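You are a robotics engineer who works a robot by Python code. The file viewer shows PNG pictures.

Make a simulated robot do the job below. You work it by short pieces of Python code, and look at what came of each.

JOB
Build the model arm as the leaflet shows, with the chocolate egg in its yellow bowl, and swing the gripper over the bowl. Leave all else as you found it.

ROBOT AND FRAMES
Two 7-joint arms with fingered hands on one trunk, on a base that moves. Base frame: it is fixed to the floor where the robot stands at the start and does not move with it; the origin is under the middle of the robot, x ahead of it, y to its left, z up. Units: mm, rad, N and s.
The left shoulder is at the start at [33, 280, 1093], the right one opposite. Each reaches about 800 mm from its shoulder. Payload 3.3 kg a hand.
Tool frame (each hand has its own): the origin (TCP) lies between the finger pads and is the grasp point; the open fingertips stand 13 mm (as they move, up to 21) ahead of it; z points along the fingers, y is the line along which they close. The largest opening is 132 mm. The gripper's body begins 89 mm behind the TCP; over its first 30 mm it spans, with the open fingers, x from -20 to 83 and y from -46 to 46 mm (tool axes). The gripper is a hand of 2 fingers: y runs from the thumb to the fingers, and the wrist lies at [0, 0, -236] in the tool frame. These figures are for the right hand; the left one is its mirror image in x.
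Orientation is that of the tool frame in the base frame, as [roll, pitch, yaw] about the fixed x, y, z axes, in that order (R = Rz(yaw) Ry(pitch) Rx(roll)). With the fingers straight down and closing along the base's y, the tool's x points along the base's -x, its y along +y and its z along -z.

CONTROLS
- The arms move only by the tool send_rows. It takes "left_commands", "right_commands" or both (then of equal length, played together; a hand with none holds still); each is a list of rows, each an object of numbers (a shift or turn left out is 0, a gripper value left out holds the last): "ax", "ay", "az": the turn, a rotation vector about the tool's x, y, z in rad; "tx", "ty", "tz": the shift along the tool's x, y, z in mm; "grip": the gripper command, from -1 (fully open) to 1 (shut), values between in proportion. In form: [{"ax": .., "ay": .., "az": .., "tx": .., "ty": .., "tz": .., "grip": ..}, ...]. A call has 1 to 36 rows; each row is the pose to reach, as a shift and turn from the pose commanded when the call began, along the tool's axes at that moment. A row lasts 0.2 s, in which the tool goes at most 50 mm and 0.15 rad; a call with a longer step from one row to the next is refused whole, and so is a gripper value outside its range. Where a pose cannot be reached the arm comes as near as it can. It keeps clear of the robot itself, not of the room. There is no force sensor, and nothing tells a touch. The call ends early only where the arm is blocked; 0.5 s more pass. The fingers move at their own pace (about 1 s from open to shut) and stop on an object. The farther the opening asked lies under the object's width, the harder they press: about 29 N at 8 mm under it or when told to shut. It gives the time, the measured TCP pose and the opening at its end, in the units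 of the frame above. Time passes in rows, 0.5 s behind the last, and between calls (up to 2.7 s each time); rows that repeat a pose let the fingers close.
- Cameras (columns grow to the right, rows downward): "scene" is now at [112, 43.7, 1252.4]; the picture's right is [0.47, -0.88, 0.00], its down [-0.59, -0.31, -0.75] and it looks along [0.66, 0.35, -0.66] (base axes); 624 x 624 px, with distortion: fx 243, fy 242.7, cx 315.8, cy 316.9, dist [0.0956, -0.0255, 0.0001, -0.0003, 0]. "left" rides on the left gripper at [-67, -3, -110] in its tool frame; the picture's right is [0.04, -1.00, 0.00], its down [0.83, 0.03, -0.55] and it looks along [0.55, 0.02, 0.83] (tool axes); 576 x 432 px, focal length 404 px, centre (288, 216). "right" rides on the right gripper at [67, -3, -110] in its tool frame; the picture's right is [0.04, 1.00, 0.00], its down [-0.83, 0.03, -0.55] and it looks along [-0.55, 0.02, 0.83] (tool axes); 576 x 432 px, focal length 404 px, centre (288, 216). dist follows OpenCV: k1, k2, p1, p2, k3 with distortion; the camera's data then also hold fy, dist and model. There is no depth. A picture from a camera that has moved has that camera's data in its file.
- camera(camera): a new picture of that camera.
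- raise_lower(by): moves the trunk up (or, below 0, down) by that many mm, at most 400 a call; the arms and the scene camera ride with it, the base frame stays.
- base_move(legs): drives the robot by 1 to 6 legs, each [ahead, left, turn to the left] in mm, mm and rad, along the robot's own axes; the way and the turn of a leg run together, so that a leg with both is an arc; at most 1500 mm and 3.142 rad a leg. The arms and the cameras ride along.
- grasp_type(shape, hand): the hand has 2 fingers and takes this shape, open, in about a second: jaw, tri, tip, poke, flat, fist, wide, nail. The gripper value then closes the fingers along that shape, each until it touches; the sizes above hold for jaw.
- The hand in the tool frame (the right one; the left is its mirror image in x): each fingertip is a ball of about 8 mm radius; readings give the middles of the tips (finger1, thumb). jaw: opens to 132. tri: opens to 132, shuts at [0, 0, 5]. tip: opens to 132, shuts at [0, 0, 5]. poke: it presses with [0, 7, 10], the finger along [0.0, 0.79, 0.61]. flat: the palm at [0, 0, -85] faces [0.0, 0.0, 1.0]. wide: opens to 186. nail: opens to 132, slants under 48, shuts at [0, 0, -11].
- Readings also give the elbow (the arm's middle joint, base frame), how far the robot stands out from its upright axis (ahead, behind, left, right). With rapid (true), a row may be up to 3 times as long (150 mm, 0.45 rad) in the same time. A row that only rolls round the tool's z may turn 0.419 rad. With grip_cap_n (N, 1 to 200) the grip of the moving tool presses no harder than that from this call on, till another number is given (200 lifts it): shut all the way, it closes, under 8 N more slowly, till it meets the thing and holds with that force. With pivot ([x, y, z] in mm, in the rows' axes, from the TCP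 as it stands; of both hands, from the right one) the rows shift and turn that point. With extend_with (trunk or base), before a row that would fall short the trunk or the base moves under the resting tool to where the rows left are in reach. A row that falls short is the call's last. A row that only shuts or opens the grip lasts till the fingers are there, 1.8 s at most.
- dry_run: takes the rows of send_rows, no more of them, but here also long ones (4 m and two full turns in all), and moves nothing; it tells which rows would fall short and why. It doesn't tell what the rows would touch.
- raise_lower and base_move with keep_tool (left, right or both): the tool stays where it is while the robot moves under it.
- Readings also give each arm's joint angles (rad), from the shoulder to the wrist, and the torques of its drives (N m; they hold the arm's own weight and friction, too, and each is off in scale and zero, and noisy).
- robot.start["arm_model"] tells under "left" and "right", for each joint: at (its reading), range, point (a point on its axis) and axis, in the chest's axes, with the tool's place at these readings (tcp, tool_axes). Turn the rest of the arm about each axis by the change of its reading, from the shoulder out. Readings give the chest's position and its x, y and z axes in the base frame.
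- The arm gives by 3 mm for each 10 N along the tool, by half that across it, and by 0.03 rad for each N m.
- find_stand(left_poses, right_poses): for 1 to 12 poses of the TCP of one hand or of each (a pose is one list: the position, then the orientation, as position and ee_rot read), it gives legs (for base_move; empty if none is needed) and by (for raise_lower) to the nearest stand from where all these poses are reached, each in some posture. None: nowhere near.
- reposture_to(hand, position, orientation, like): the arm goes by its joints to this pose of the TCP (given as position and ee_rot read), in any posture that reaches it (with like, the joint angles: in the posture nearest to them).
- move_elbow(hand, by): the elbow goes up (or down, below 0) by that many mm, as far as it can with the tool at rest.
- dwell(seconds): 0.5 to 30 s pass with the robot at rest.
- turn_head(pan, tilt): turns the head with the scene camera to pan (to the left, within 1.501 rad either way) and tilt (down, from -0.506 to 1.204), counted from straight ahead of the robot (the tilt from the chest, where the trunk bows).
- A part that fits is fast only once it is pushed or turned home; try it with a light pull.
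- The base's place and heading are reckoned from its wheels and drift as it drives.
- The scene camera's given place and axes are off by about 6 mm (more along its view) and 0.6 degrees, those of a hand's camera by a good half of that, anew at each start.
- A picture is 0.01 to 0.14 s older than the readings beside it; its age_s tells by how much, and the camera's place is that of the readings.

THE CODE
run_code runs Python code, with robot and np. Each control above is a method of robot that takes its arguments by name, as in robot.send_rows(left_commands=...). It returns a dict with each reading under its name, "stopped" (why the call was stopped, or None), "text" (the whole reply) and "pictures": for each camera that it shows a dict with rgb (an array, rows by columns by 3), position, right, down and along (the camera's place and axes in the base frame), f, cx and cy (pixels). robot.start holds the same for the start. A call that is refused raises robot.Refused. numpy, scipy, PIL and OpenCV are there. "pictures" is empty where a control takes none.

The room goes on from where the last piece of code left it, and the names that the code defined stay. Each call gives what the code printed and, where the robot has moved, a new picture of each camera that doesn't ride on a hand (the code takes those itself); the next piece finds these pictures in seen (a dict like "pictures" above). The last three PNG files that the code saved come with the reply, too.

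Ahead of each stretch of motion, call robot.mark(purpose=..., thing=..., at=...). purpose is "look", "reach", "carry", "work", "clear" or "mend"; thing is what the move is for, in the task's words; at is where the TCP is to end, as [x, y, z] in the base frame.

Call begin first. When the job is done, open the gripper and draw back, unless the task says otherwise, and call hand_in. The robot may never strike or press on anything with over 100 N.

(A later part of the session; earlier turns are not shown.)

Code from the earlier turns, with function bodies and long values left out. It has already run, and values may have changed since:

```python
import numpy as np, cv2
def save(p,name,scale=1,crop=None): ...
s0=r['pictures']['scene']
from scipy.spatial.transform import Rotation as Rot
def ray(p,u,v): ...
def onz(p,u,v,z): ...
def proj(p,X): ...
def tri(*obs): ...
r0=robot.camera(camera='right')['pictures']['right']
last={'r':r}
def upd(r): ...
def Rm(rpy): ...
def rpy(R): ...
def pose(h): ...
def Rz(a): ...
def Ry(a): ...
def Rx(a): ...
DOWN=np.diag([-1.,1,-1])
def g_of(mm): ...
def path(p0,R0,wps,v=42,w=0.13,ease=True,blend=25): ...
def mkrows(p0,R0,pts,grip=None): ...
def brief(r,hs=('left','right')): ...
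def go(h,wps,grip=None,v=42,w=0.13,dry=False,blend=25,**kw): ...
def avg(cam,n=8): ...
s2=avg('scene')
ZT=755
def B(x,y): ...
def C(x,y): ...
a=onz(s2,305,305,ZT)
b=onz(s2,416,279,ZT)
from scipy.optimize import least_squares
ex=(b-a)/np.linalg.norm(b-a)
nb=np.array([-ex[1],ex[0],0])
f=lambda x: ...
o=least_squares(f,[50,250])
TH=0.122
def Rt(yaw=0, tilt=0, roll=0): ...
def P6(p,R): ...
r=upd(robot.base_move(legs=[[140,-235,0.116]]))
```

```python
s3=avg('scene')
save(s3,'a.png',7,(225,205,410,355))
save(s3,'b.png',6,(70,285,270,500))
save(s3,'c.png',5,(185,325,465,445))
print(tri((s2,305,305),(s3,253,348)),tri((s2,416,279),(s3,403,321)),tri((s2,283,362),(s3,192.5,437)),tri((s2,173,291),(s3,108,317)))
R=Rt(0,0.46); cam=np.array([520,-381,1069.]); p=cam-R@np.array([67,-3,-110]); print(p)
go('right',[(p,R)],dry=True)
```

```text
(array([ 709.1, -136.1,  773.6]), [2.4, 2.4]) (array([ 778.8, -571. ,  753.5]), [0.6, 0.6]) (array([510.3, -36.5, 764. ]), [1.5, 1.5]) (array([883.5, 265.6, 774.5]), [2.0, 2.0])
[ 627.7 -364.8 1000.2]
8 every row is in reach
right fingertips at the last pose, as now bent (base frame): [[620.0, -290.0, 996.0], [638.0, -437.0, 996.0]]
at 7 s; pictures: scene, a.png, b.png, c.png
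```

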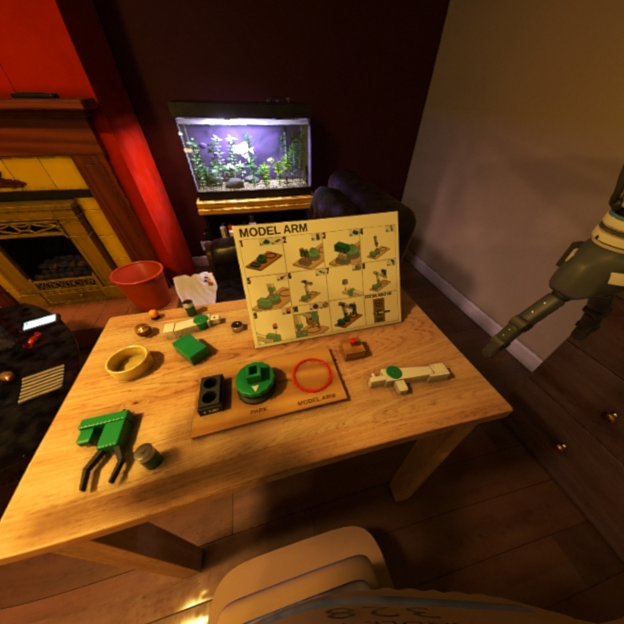

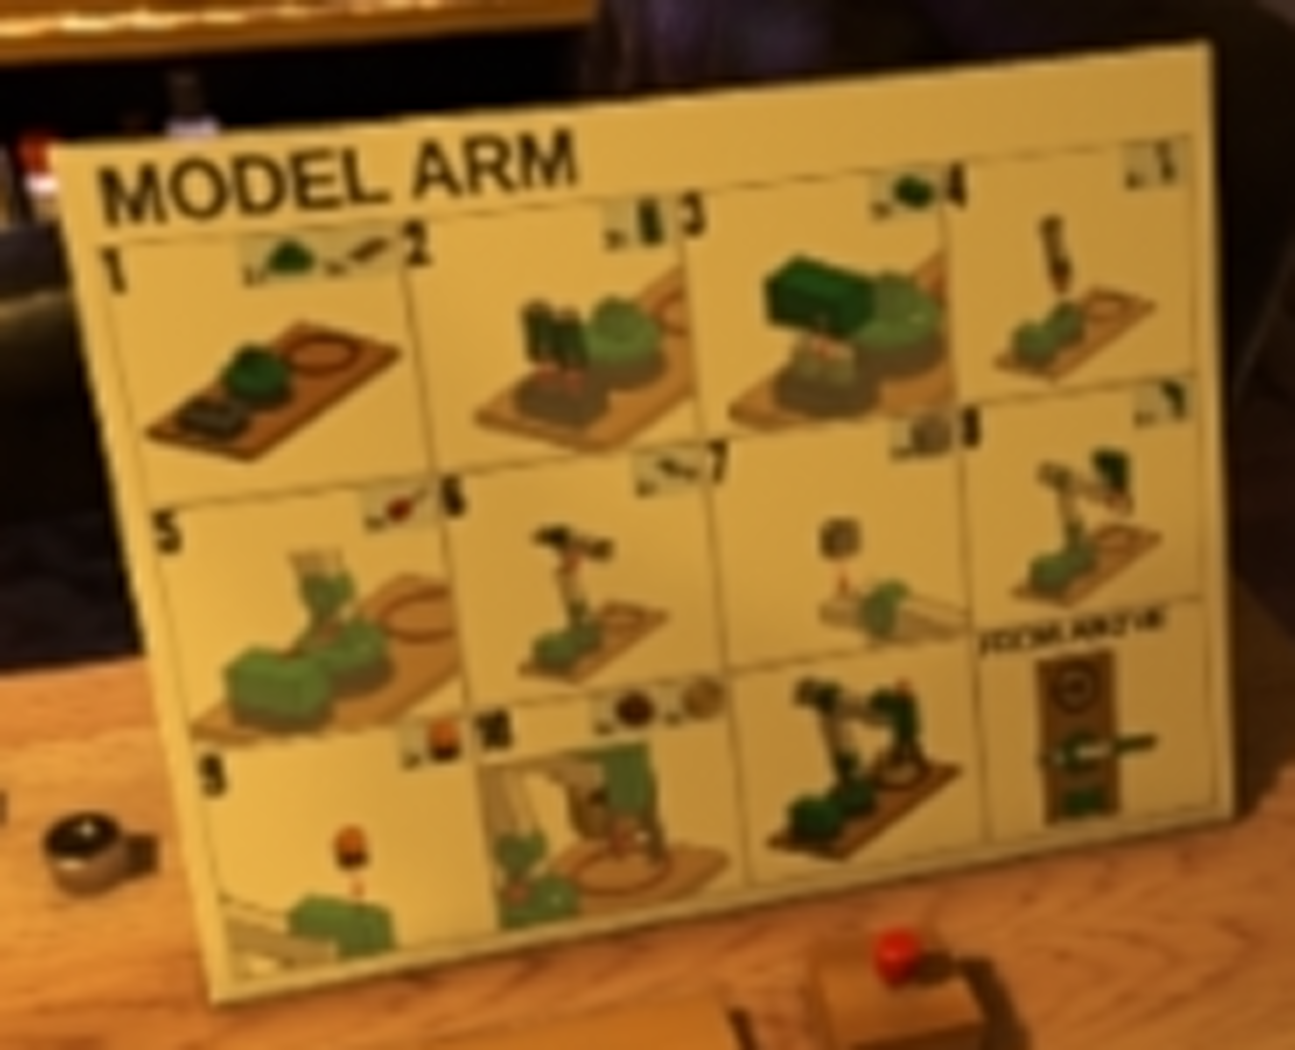

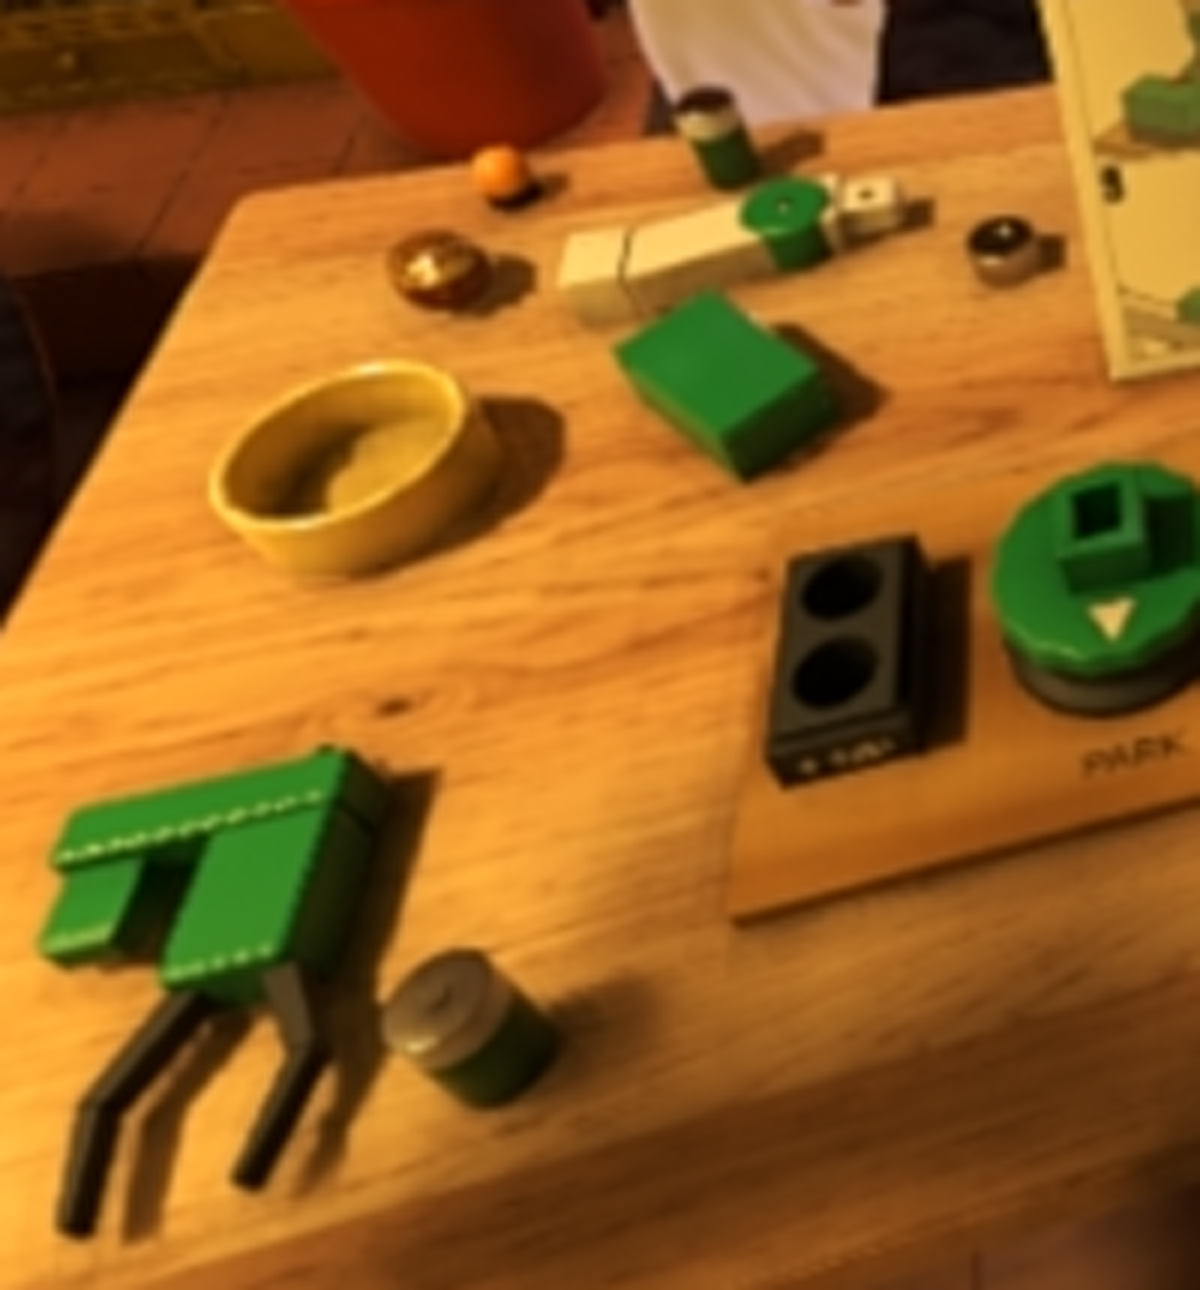

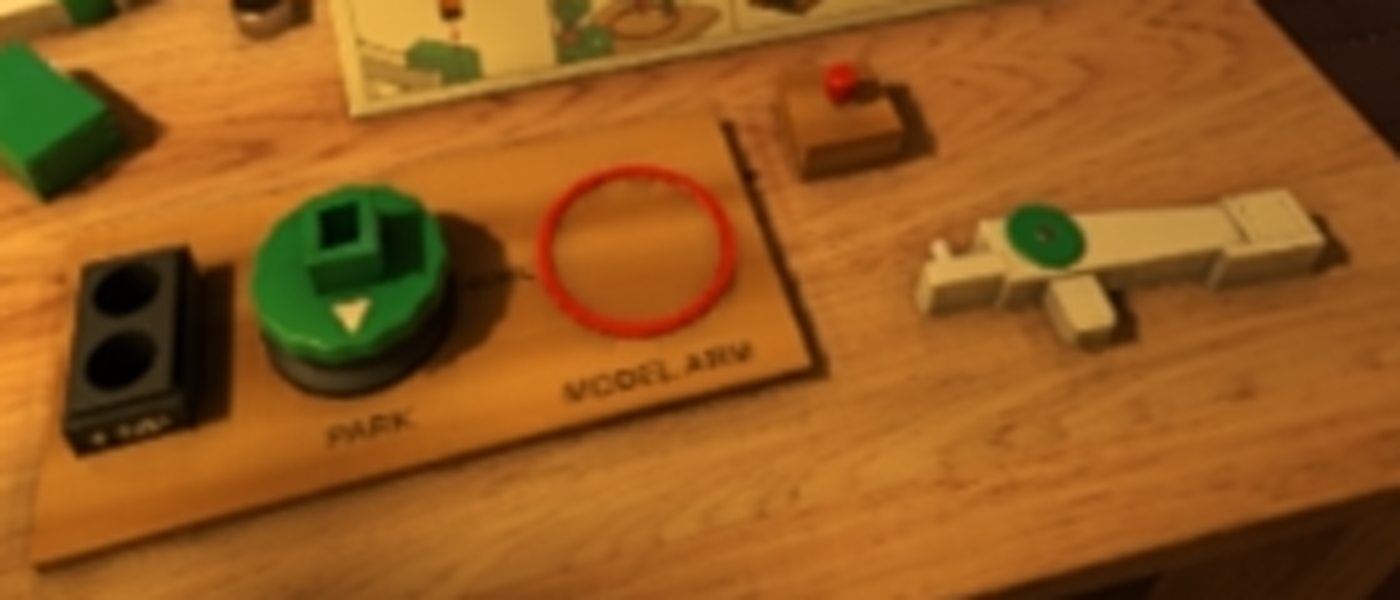

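```python
R=Rt(0,0.46); p=np.array([650,-362,990.])
robot.mark(purpose='look',thing='leaflet',at=p.tolist())
go('right',[(p,R)])
h1=avg('right',10)
im=h1['rgb'][::-1,::-1].copy()
save(im,'a.png',2.5)
```

```text
t 9.0 stopped None base [152.9, -229.2, 0.117] chest [170.8, -227.1, 1090.9]
right [648.0, -356.0, 987.6] [-3.135, 0.456, -3.022] open 131.8 q [2.503, 0.33, -2.1, 1.854, -1.098, 0.265, 1.482] elbow [417.3, -553.9, 1299.0]
at 9 s; pictures: scene, a.png
```

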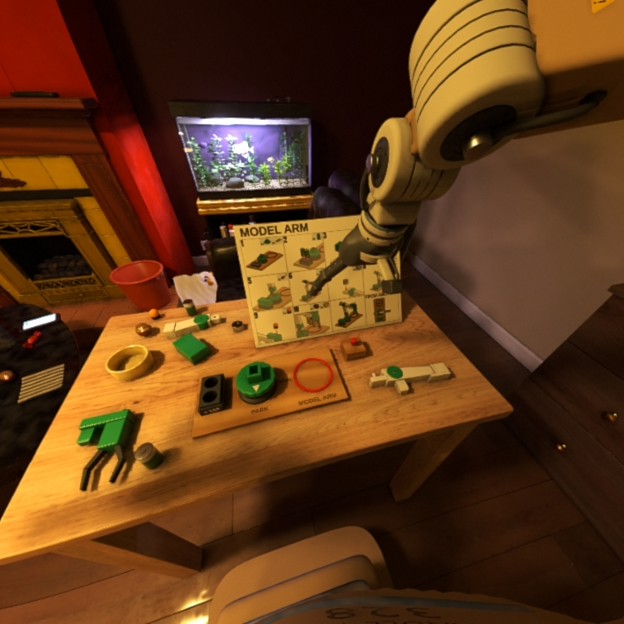

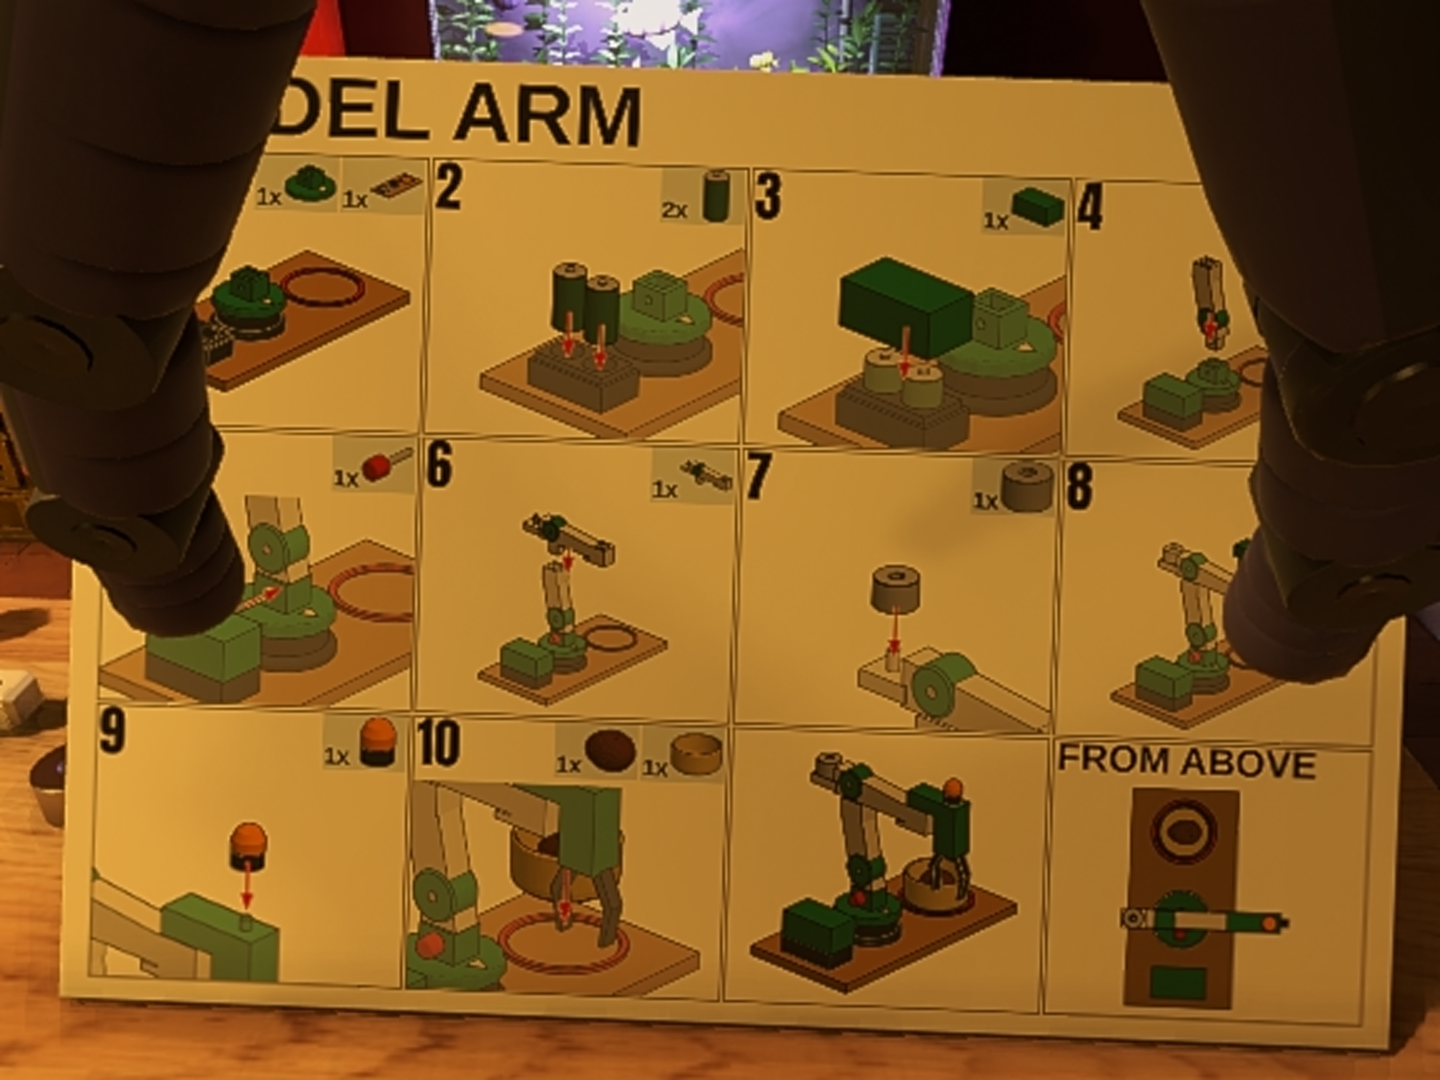

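```python
def wb(im,g=1.0):
    f=im.astype(float); f*=np.array([1.15,1.5,3.2])*g; return np.clip(f,0,255).astype(np.uint8)
w=wb(im)
save(w,'a.png',5,(280,290,560,412))
save(w,'b.png',6,(30,170,290,405))
save(w,'c.png',6,(290,65,540,300))
```

```text
at 9 s; pictures: a.png, b.png, c.png
```

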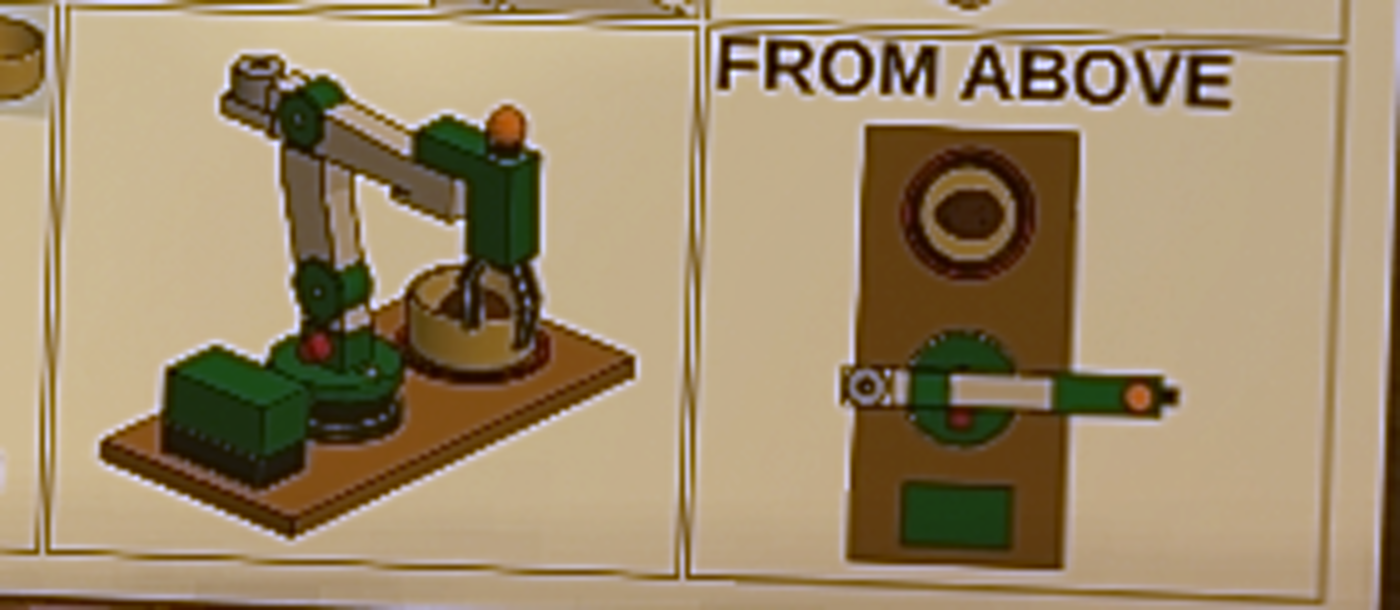

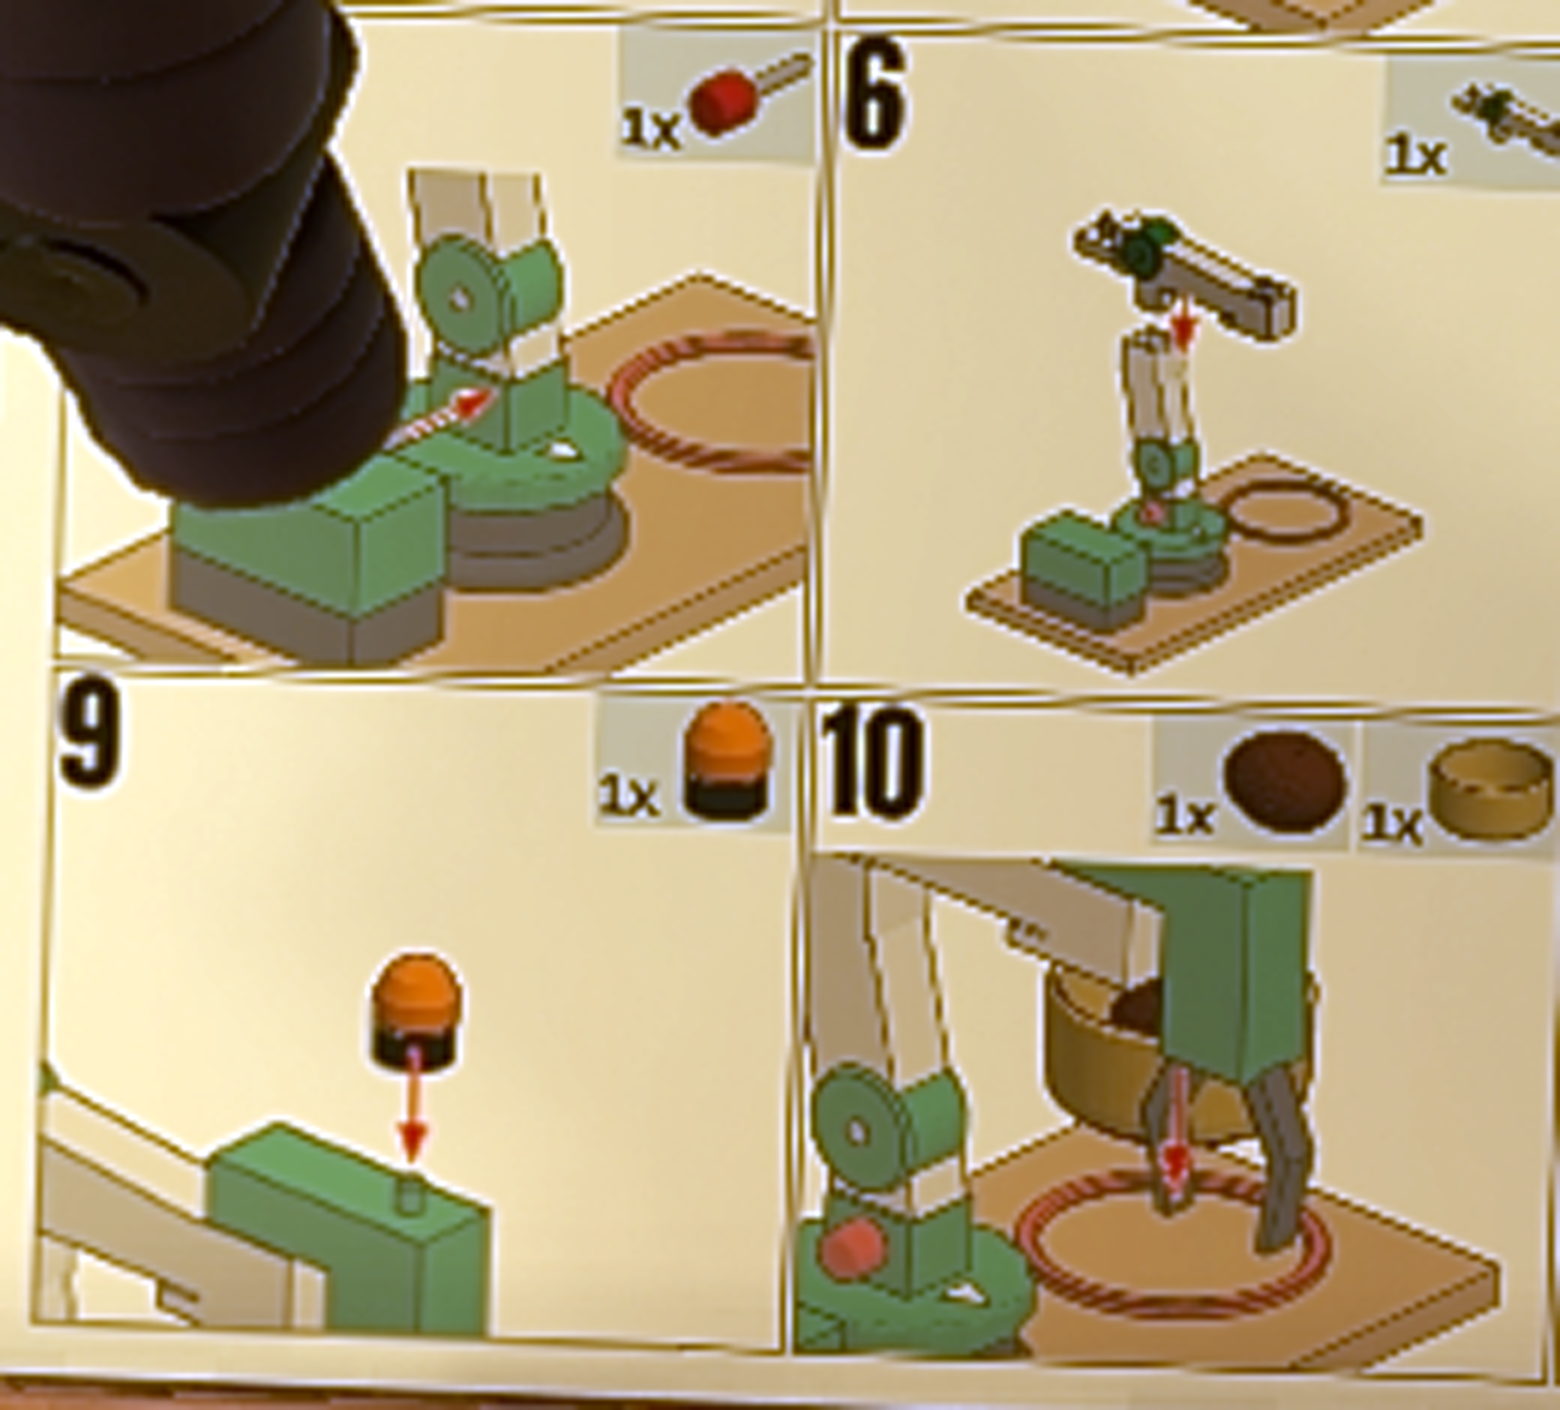

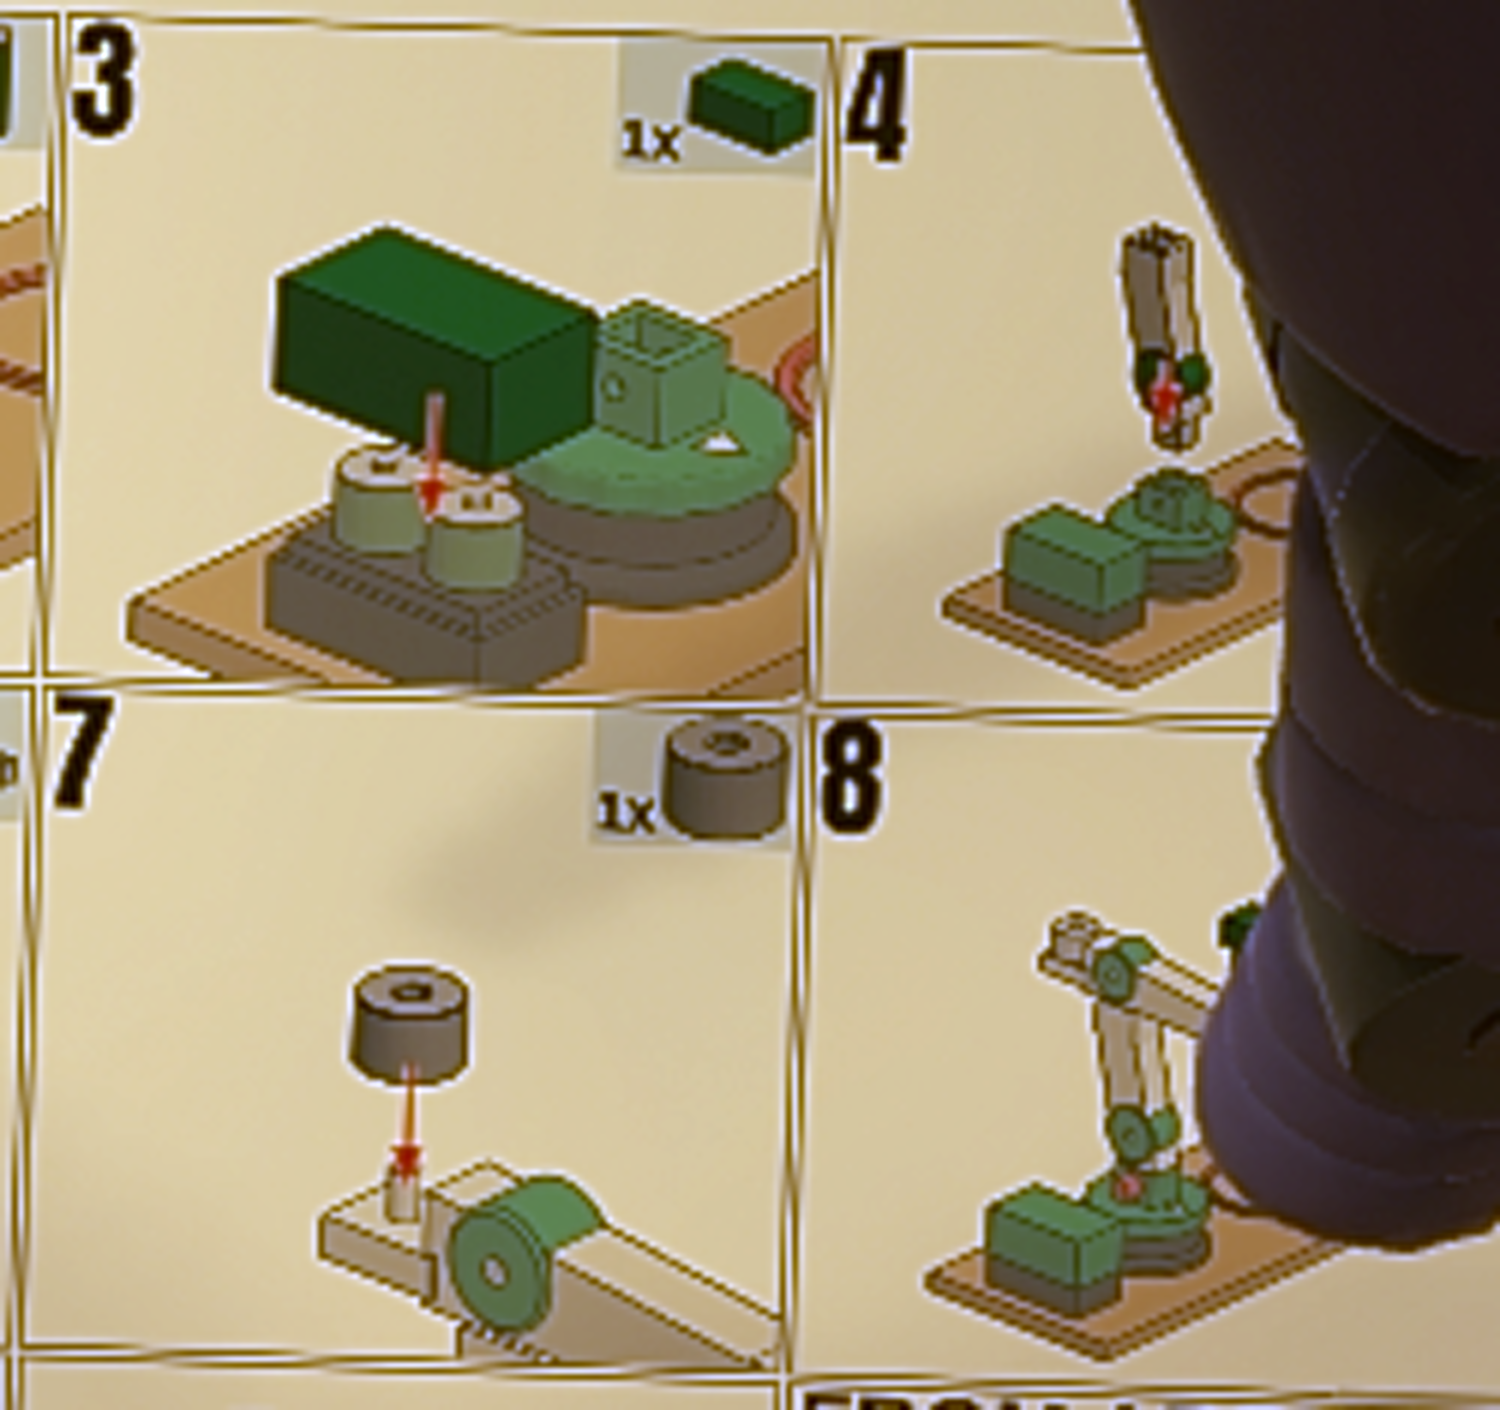

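```python
AM=robot.start['arm_model']
def fk(h,q):
    m=AM[h]; R=np.eye(3); t=np.zeros(3); pts=[];axs=[]
    for i in range(7):
        a=np.array(m['axis'][i]);a/=np.linalg.norm(a); p=np.array(m['point'][i])
        pts.append(R@p+t); axs.append(R@a)
        Ri=Rot.from_rotvec(a*(q[i]-m['at'][i])).as_matrix()
        t=R@(p-Ri@p)+t; R=R@Ri
    return R@np.array(m['tcp'])+t, R@np.array(m['tool_axes']).T, np.array(pts), np.array(axs)
def chest(r=None):
    r=r or last['r']; return np.array(r['chest position']),np.array(r['chest axes']).T
def ik(h,p,R,ch,q0,marg=0.05,iters=150):
    c,C=ch; pt=C.T@(np.array(p)-c); Rt_=C.T@R; q=np.array(q0,float)
    lo,hi=np.array(AM[h]['range']).T; lo=lo+marg; hi=hi-marg; q=np.clip(q,lo,hi)
    for it in range(iters):
        x,Rr,pts,axs=fk(h,q)
        e=np.r_[pt-x,200*Rot.from_matrix(Rt_@Rr.T).as_rotvec()]
        if np.linalg.norm(e)<0.3: break
        J=np.vstack([np.cross(axs,x-pts).T,200*axs.T])
        free=np.ones(7,bool)
        for _ in range(3):
            Jf=J*free; dq=Jf.T@np.linalg.solve(Jf@Jf.T+100*np.eye(6),e)
            bad=((q<=lo+1e-6)&(dq<0))|((q>=hi-1e-6)&(dq>0))
            if not bad.any(): break
            free&=~bad
        dq*=min(1,0.3/max(np.abs(dq).max(),1e-9)); q=np.clip(q+dq,lo,hi)
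    return q,np.linalg.norm(e),c+C@pts[3]
r=upd(robot.camera(camera='right')); brief(r)
for h in ('left','right'):
    x,Rr,pts,_=fk(h,r[h+'_joint angles']); c,C=chest(); print(h,c+C@x,rpy(C@Rr).round(3).tolist(),c+C@pts[3])
for t in (0,0.5,0.8):
    go('left',[([884,49,800],Rt(0,t))],dry=True,v=500,w=2)
```

```text
Traceback (most recent call last):
  File "code14", line 29, in <module>
    r=upd(robot.camera(camera='right')); brief(r)
                                         ~~~~~^^^
  File "code6", line 51, in brief
    print('t',r['t'],'stopped',r['stopped'],'base',r['robot x, y, heading'],'chest',r['chest position'])
              ~^^^^^
KeyError: 't'
at 9 s; pictures: none, as the robot has not moved
```

```python
print(r.keys(), r['text'])
r=robot.dry_run(left_commands=[dict(tx=0)]); print(r.keys())
print({k:v for k,v in h1.items() if k!='rgb'})
```

```text
dict_keys(['stopped', 'text', 'taken', 'pictures']) taken
dict_keys(['stopped', 'text', 'every row is in reach', 'left fingertips at the last pose, as now bent (base frame)', 'pictures'])
{'position': array([ 541.1, -370.1, 1057.7]), 'right': array([-0.2,  1. , -0. ]), 'down': array([0.5, 0.1, 0.9]), 'along': array([ 0.9,  0.1, -0.5]), 'f': 403.6, 'cx': 288.0, 'cy': 216.0, 'age_s': 0.033}
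at 9 s; pictures: scene
```

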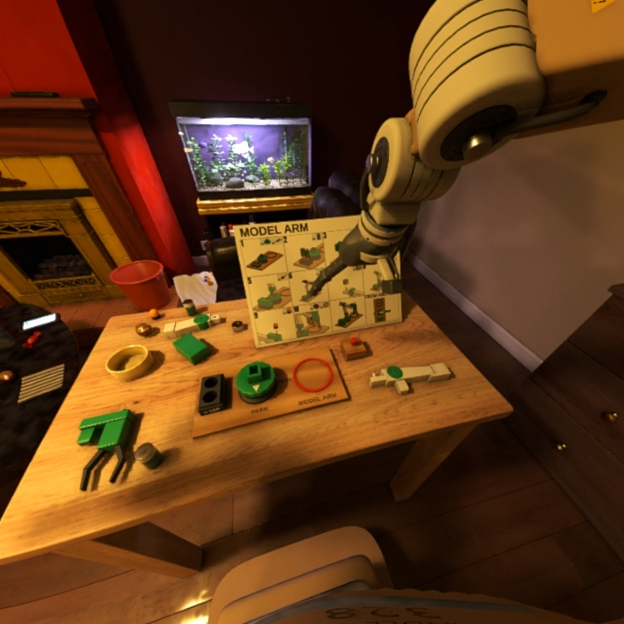

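```python
def camR(p): return np.stack([p['right'],p['down'],p['along']],1)
st=robot.start
Rr0=Rm(st['right_ee_rot']); pr0=np.array(st['right_position'])
HE={'right':(Rr0.T@(r0['position']-pr0),Rr0.T@camR(r0))}
print(HE['right'][0],HE['right'][1].round(3).tolist())
Rn=camR(h1)@HE['right'][1].T; print(h1['position']-Rn@HE['right'][0],rpy(Rn).round(3).tolist())
last['r']={'t':9,'stopped':None,'robot x, y, heading':[152.9,-229.2,0.117],'chest position':[170.8,-227.1,1090.9],'chest axes':(Rz(0.111)@np.array(st['chest axes']).T).T.tolist(),
'left_position':[395.5,186.3,998.0],'left_ee_rot':[-3.142,-0.001,-3.026],'left_opening':131.9,'left_joint angles':[-0.009,2.426,0.38,2.15,-1.173,0.812,-2.183],'left_elbow':[178.3,238.4,1319.6],
'right_position':[648.0,-356.0,987.6],'right_ee_rot':[-3.135,0.456,-3.022],'right_opening':131.8,'right_joint angles':[2.503,0.33,-2.1,1.854,-1.098,0.265,1.482],'right_elbow':[417.3,-553.9,1299.0]}
r=last['r']
for h in ('left','right'):
    x,Rr,pts,_=fk(h,r[h+'_joint angles']); c,C=chest(); print(h,c+C@x,rpy(C@Rr).round(3).tolist(),c+C@pts[3])
for t in (0,0.5,0.8):
    go('left',[([884,49,800],Rt(0,t))],dry=True,v=500,w=2)
l1=avg('left'); 
Rl,pl=Rm(r['left_ee_rot']),np.array(r['left_position'])
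HE['left']=(Rl.T@(l1['position']-pl),Rl.T@camR(l1)); print(HE['left'][0],HE['left'][1].round(3).tolist())
save(l1,'a.png',2)
```

```text
[  66.8   -2.1 -112.2] [[0.041, -0.832, -0.553], [0.999, 0.033, 0.023], [-0.001, -0.554, 0.833]]
[ 649.5 -355.7  986.3] [-3.136, 0.455, -3.023]
left [394.6 184.6 997.7] [-3.141, 0.001, -3.031] [ 178.6  237.9 1314.7]
right [ 646.  -360.8  990.4] [-3.137, 0.46, -3.029] [ 419.2 -555.1 1297.7]
3 left hand would fall short: row 2, 3 (row 2: joint 2, 5 at its end (1 is at the shoulder); short by 235.0 mm and 0.0 rad; no clear posture reaches the last pose from here; it does with the base 300.0 mm ahead and 0.0 to the left; with extend_with the robot looks for a place from which the rows are in reach)
left fingertips at the last pose, as now bent (base frame): [[873.0, 122.0, 796.0], [891.0, -25.0, 796.0]]
3 left hand would fall short: row 2, 3 (row 2: joint 1, 2, 5 at its end (1 is at the shoulder); short by 144.0 mm and 0.122 rad; no clear posture reaches the last pose from here; it does with the base 100.0 mm ahead and 0.0 to the left; with extend_with the robot looks for a place from which the rows are in reach)
left fingertips at the last pose, as now bent (base frame): [[876.0, 123.0, 796.0], [894.0, -25.0, 796.0]]
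3 left hand would fall short: row 2, 3 (row 2: joint 1, 2 at its end (1 is at the shoulder); short by 92.0 mm and 0.14 rad; the last pose is in reach with the trunk moved by -50.0 mm; with extend_with the robot looks for a place from which the rows are in reach)
left fingertips at the last pose, as now bent (base frame): [[877.0, 123.0, 797.0], [895.0, -25.0, 797.0]]
[ -65.6   -0.7 -108.9] [[0.041, 0.832, 0.553], [-0.999, 0.035, 0.023], [-0.0, -0.553, 0.833]]
at 9 s; pictures: scene, a.png
```

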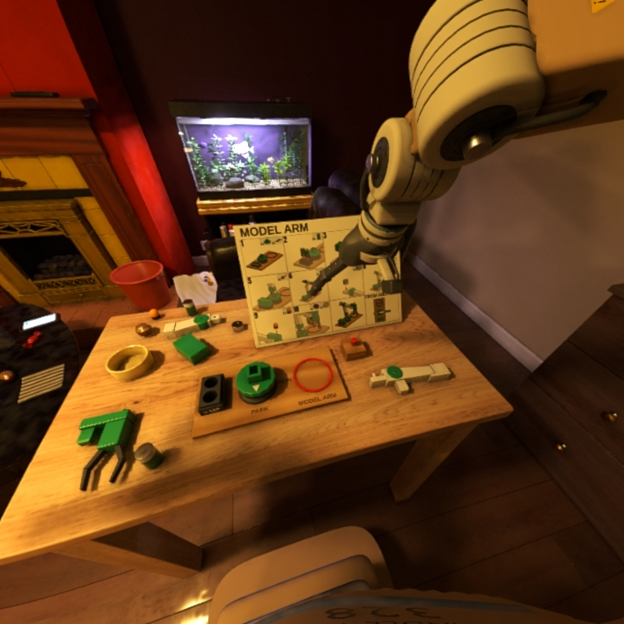

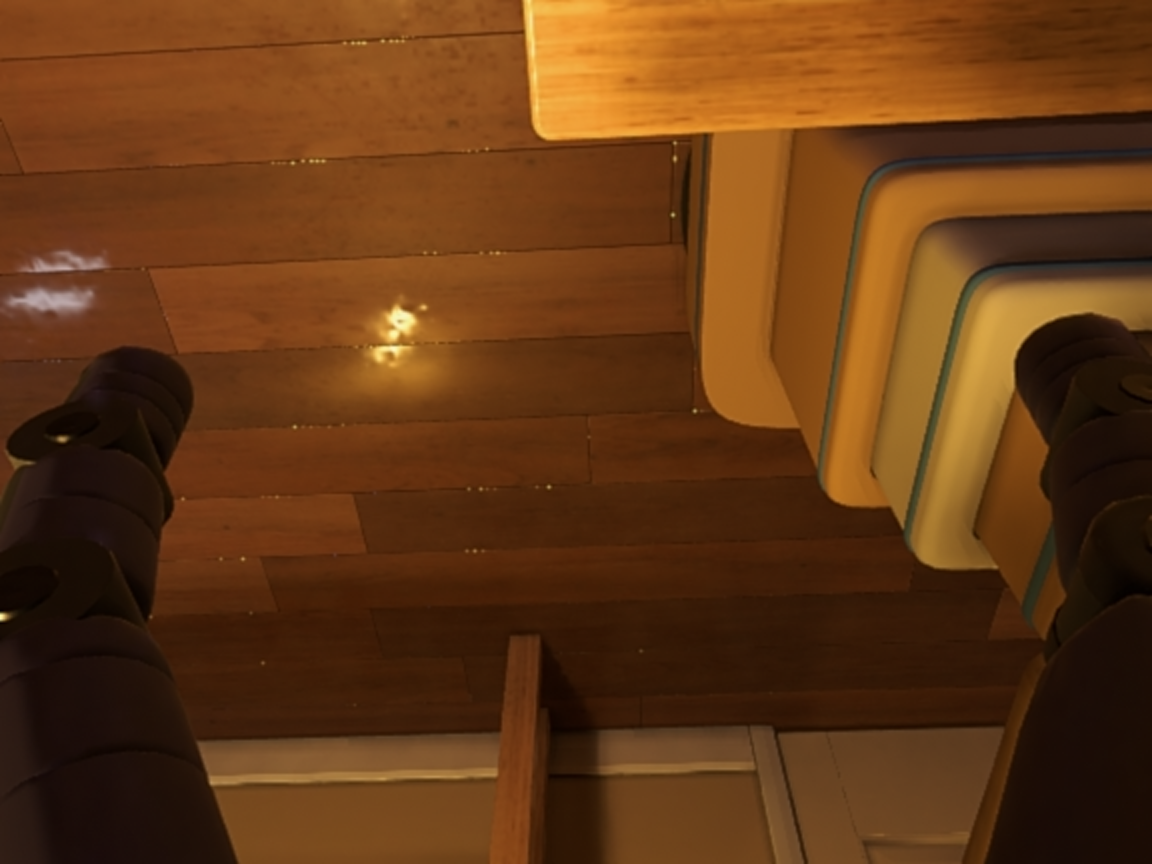

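```python
ZT=760
def B3(x,y): return (70+x/6,285+y/6)
def C3(x,y): return (185+x/5,325+y/5)
FL=onz(l1,268,69,ZT); FR=onz(s3,512,411,ZT); print('FL',FL,'FR',FR,onz(s3,0,560,ZT),onz(l1,575,56,ZT))
print('legs',onz(s3,195,578,0),onz(s3,203,547,0),onz(s3,397,502,0),onz(s3,390,487,0))
PP={}
for n,(uv,h) in dict(bowl=(B3(342,445),40),egg=(B3(440,268),15),beacon=(B3(502,175),15),bat2=(B3(705,100),50),bat1=(B3(445,1000),50),mastL=(B3(597,257),30),mastM=(B3(690,235),28),hub=(B3(785,207),35),mastR=(B3(868,197),24),cover=(B3(720,368),30),nut=(B3(1000,237),18),gripA=(B3(70,835),28),gripB=(B3(340,770),28),gripF=(B3(80,1230),12),hold1=(B3(835,670),40),hold2=(B3(840,588),40),sock=(C3(338,225),75),ring=(C3(637,252),12),pin=(C3(842,78),45),foreL=(C3(935,272),22),foreH=(C3(1046,235),30),foreR=(C3(1305,210),26),foreP=(C3(1090,315),22)).items():
    PP[n]=onz(s3,*uv,ZT+h); print(n,PP[n])
```

```text
FL [375.8 203.5 760. ] FR [ 484.4 -671.8  760. ] [382.8 184.4 760. ] [404.6 -46.  760. ]
legs [407.1 155.6   0. ] [480.6 146.    0. ] [ 506.2 -603.4    0. ] [ 556.8 -594.1   -0. ]
bowl [694.8 133.5 800. ]
egg [819.1 155.9 775. ]
beacon [882.9 152.  775. ]
bat2 [884.1  51.  810. ]
bat1 [478.4  15.3 810. ]
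mastL [800.1  81.3 790. ]
mastM [811.9  47.3 788. ]
hub [817.6   6.4 795. ]
mastR [832.9 -23.8 784. ]
cover [724.5  13.5 790. ]
nut [803.  -85.6 778. ]
gripA [556.9 155.9 788. ]
gripB [566.   86.9 788. ]
gripF [451.8 107.3 772. ]
hold1 [569.6 -62.9 800. ]
hold2 [602.  -58.3 800. ]
sock [ 595.4 -151.1  835. ]
ring [ 609.1 -276.   772. ]
pin [ 674.3 -387.2  805. ]
foreL [ 574.7 -406.3  782. ]
foreH [ 582.4 -458.8  790. ]
foreR [ 584.7 -581.9  786. ]
foreP [ 546.  -465.5  782. ]
at 9 s; pictures: none, as the robot has not moved
```

```python
TH=0.123; TO=np.array([376,203,0.])
def W(u,v,z): return TO+Rz(TH)@np.array([u,v,z],float)
def UV(p): return Rz(-TH)@(np.array(p,float)-TO)
U=Rz(TH)[:,0];V=Rz(TH)[:,1];Z=np.array([0,0,1.])
for n,p in PP.items(): print(n,UV(p),end='; ')
print('robot',UV([153,-229,0]))
C0=np.array(st['chest axes']).T; C0=Rz(-0.006)@C0
def hyp(u,v,hd,dz=0):
    Rb=Rz(TH+hd); return W(u,v,0)+Rb@np.array([18.5,0,1092+dz]), Rb@C0
def Rfrom(z,camside,h):
    """tool pointing along z, camera on the side camside"""
    z=np.array(z,float);z/=np.linalg.norm(z); c=np.array(camside,float); c=c-z*(c@z); c/=np.linalg.norm(c)
    x=c if h=='right' else -c
    return np.stack([x,np.cross(z,x),z],1)
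rng=np.random.default_rng(0)
def best(h,p,R,ch,n=12,q0=None):
    lo,hi=np.array(AM[h]['range']).T; out=[]
    for k in range(n):
        qs=np.array([1.2,0.5,-1.0,1.5,-0.3,0,0])+rng.normal(size=7)*np.array([.7,.4,.8,.4,.6,.7,1.5]) if (q0 is None or k) else q0
        q,e,el=ik(h,p,R,ch,qs,iters=60)
        m=np.minimum(q-lo,hi-q).min()
        out.append((round(e) if e>1 else 0,-m,q,el))
    out.sort(key=lambda a:a[:2]); return out[0]
def show(nm,h,p,R,ch,**k):
    e,m,q,el=best(h,p,R,ch,**k); print(f'{nm:12s} err {e} marg {-m:.2f} q',np.round(q,2).tolist(),'elb',UV(el).round())
s45=np.sqrt(.5)
for stand in [(-225,-400,-0.3,0),(-225,-400,-0.3,-60)]:
    ch=hyp(*stand); print(stand)
    for t in (0.3,0.55):
        R=Rfrom(-Z*np.cos(t)+U*np.sin(t),U,'left')
        show('bat1',"left",W(79,-199,795),R,ch); show('bat2','left',W(486,-213,795),R,ch); show('hold','left',W(165,-288,815),R,ch); show('beacon','left',W(497,-113,775),R,ch)
    show('mast pick','left',W(414,-205,775),Rfrom(-Z,V,'left'),ch)
    show('mast ins','left',W(175,-378,900),Rfrom(-V,Z,'left'),ch)
    show('pin ins','left',W(175,-350,825),Rfrom(-V-Z,Z,'left'),ch)
    show('pin ins b','left',W(175,-350,825),Rfrom(-V-Z,-Z,'left'),ch)
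    show('pin pick','left',W(224,-622,800),Rfrom(-V-Z,Z,'left'),ch)
    show('pin pick b','left',W(224,-622,800),Rfrom(-V-Z,-Z,'left'),ch)
```

```text
bowl [ 307.9 -108.1  800. ]; egg [ 433.9 -101.1  775. ]; beacon [ 496.8 -112.8  775. ]; bat2 [ 485.7 -213.1  810. ]; bat1 [  78.6 -198.8  810. ]; mastL [ 406.  -172.8  790. ]; mastM [ 413.5 -208.   788. ]; hub [ 414.2 -249.3  795. ]; mastR [ 425.7 -281.2  784. ]; cover [ 322.6 -230.8  790. ]; nut [ 388.3 -338.8  778. ]; gripA [173.8 -68.9 788. ]; gripB [ 174.4 -138.5  788. ]; gripF [  63.5 -104.3  772. ]; hold1 [ 159.5 -287.7  800. ]; hold2 [ 192.2 -287.   800. ]; sock [ 174.3 -378.4  835. ]; ring [ 172.6 -504.   772. ]; pin [ 223.7 -622.3  805. ]; foreL [ 122.4 -629.1  782. ]; foreH [ 123.6 -682.1  790. ]; foreR [ 110.8 -804.6  786. ]; foreP [  86.6 -684.3  782. ]; robot [-274.3 -401.4    0. ]
(-225, -400, -0.3, 0)
bat1         err 67 marg 0.05 q [2.27, 0.32, -2.52, 2.46, -0.83, -0.07, -1.0] elb [ 144. -145. 1240.]
bat2         err 0 marg 0.47 q [1.21, 0.07, 0.06, 0.63, 0.79, -1.45, 0.99] elb [ 162. -208.  999.]
hold         err 0 marg 0.08 q [1.99, 0.44, -1.92, 2.41, -1.39, -0.16, -0.89] elb [ 171. -129. 1179.]
beacon       err 0 marg 0.53 q [1.09, 0.34, 0.21, 0.72, -0.19, -1.48, 1.68] elb [ 159. -123.  974.]
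bat1         err 90 marg 0.05 q [2.06, -0.35, -2.37, 2.46, -1.15, -0.17, -0.15] elb [  96. -334. 1183.]
bat2         err 0 marg 0.37 q [0.98, -0.03, 0.13, 1.07, 1.06, -1.3, 0.68] elb [ 128. -225.  937.]
hold         err 16 marg 0.05 q [2.41, -0.23, -2.52, 2.46, -0.77, -0.35, -0.51] elb [  74. -289. 1270.]
beacon       err 0 marg 0.60 q [0.82, 0.21, 0.31, 1.18, 0.16, -1.4, 1.32] elb [ 116. -145.  903.]
mast pick    err 0 marg 0.05 q [1.06, 0.16, 0.14, 0.87, -0.1, -1.87, -2.95] elb [ 151. -174.  958.]
mast ins     err 0 marg 0.50 q [0.13, 0.77, -0.12, 2.01, -0.81, 0.44, 2.34] elb [ -7.  34. 883.]
pin ins      err 0 marg 0.19 q [0.79, 0.98, -0.64, 2.18, -1.2, -0.02, 2.81] elb [ 91.  36. 975.]
pin ins b    err 0 marg 0.33 q [0.88, 1.03, -0.79, 2.18, -1.1, -0.01, -0.32] elb [ 93.  43. 993.]
pin pick     err 0 marg 0.42 q [1.18, 0.09, -1.04, 1.2, -1.05, -0.28, 2.58] elb [ 150. -224.  978.]
pin pick b   err 0 marg 0.57 q [1.48, 0.16, -1.62, 1.3, -0.68, 0.0, -0.19] elb [ 173. -213. 1044.]
(-225, -400, -0.3, -60)
bat1         err 74 marg 0.05 q [-0.81, 2.52, 1.02, 2.46, -1.19, 0.28, -1.1] elb [ 130.  -62. 1181.]
bat2         err 0 marg 0.44 q [1.34, 0.08, -0.05, 0.58, 0.94, -1.57, 0.88] elb [ 172. -209.  976.]
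hold         err 0 marg 0.08 q [2.51, 0.32, -2.26, 2.44, -0.94, 0.07, -0.92] elb [ 101. -136. 1237.]
beacon       err 0 marg 0.47 q [1.28, 0.26, 0.11, 0.62, 0.71, -1.54, 0.88] elb [ 176. -154.  960.]
bat1         err 103 marg 0.05 q [2.69, -0.33, -2.52, 2.46, -0.52, 0.17, -0.54] elb [   6. -296. 1255.]
bat2         err 0 marg 0.38 q [1.84, 0.61, -1.9, 1.13, -1.09, -0.17, -2.31] elb [ 175.  -84. 1076.]
hold         err 23 marg 0.05 q [2.72, -0.17, -2.52, 2.46, -0.58, -0.07, -0.67] elb [  18. -255. 1272.]
beacon       err 0 marg 0.38 q [1.07, 0.15, 0.23, 1.05, 1.09, -1.43, 0.47] elb [ 153. -174.  901.]
mast pick    err 0 marg 0.15 q [1.5, 0.08, -0.1, 0.18, 1.15, -1.69, 2.24] elb [ 176. -214. 1022.]
mast ins     err 0 marg 0.29 q [0.81, 1.29, -1.16, 2.17, 0.02, 0.43, 2.71] elb [ 51.  90. 962.]
pin ins      err 4 marg 0.05 q [0.9, 0.92, -0.46, 2.22, -1.42, 0.09, 2.95] elb [108.  21. 925.]
pin ins b    err 0 marg 0.26 q [1.3, 1.12, -1.07, 2.25, -1.03, 0.13, -0.11] elb [106.  51. 995.]
pin pick     err 0 marg 0.28 q [1.29, 0.08, -0.97, 1.25, -1.19, -0.28, 2.72] elb [ 160. -229.  949.]
pin pick b   err 0 marg 0.58 q [1.63, 0.18, -1.63, 1.37, -0.72, 0.06, -0.04] elb [ 178. -210. 1029.]
at 9 s; pictures: none, as the robot has not moved
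```

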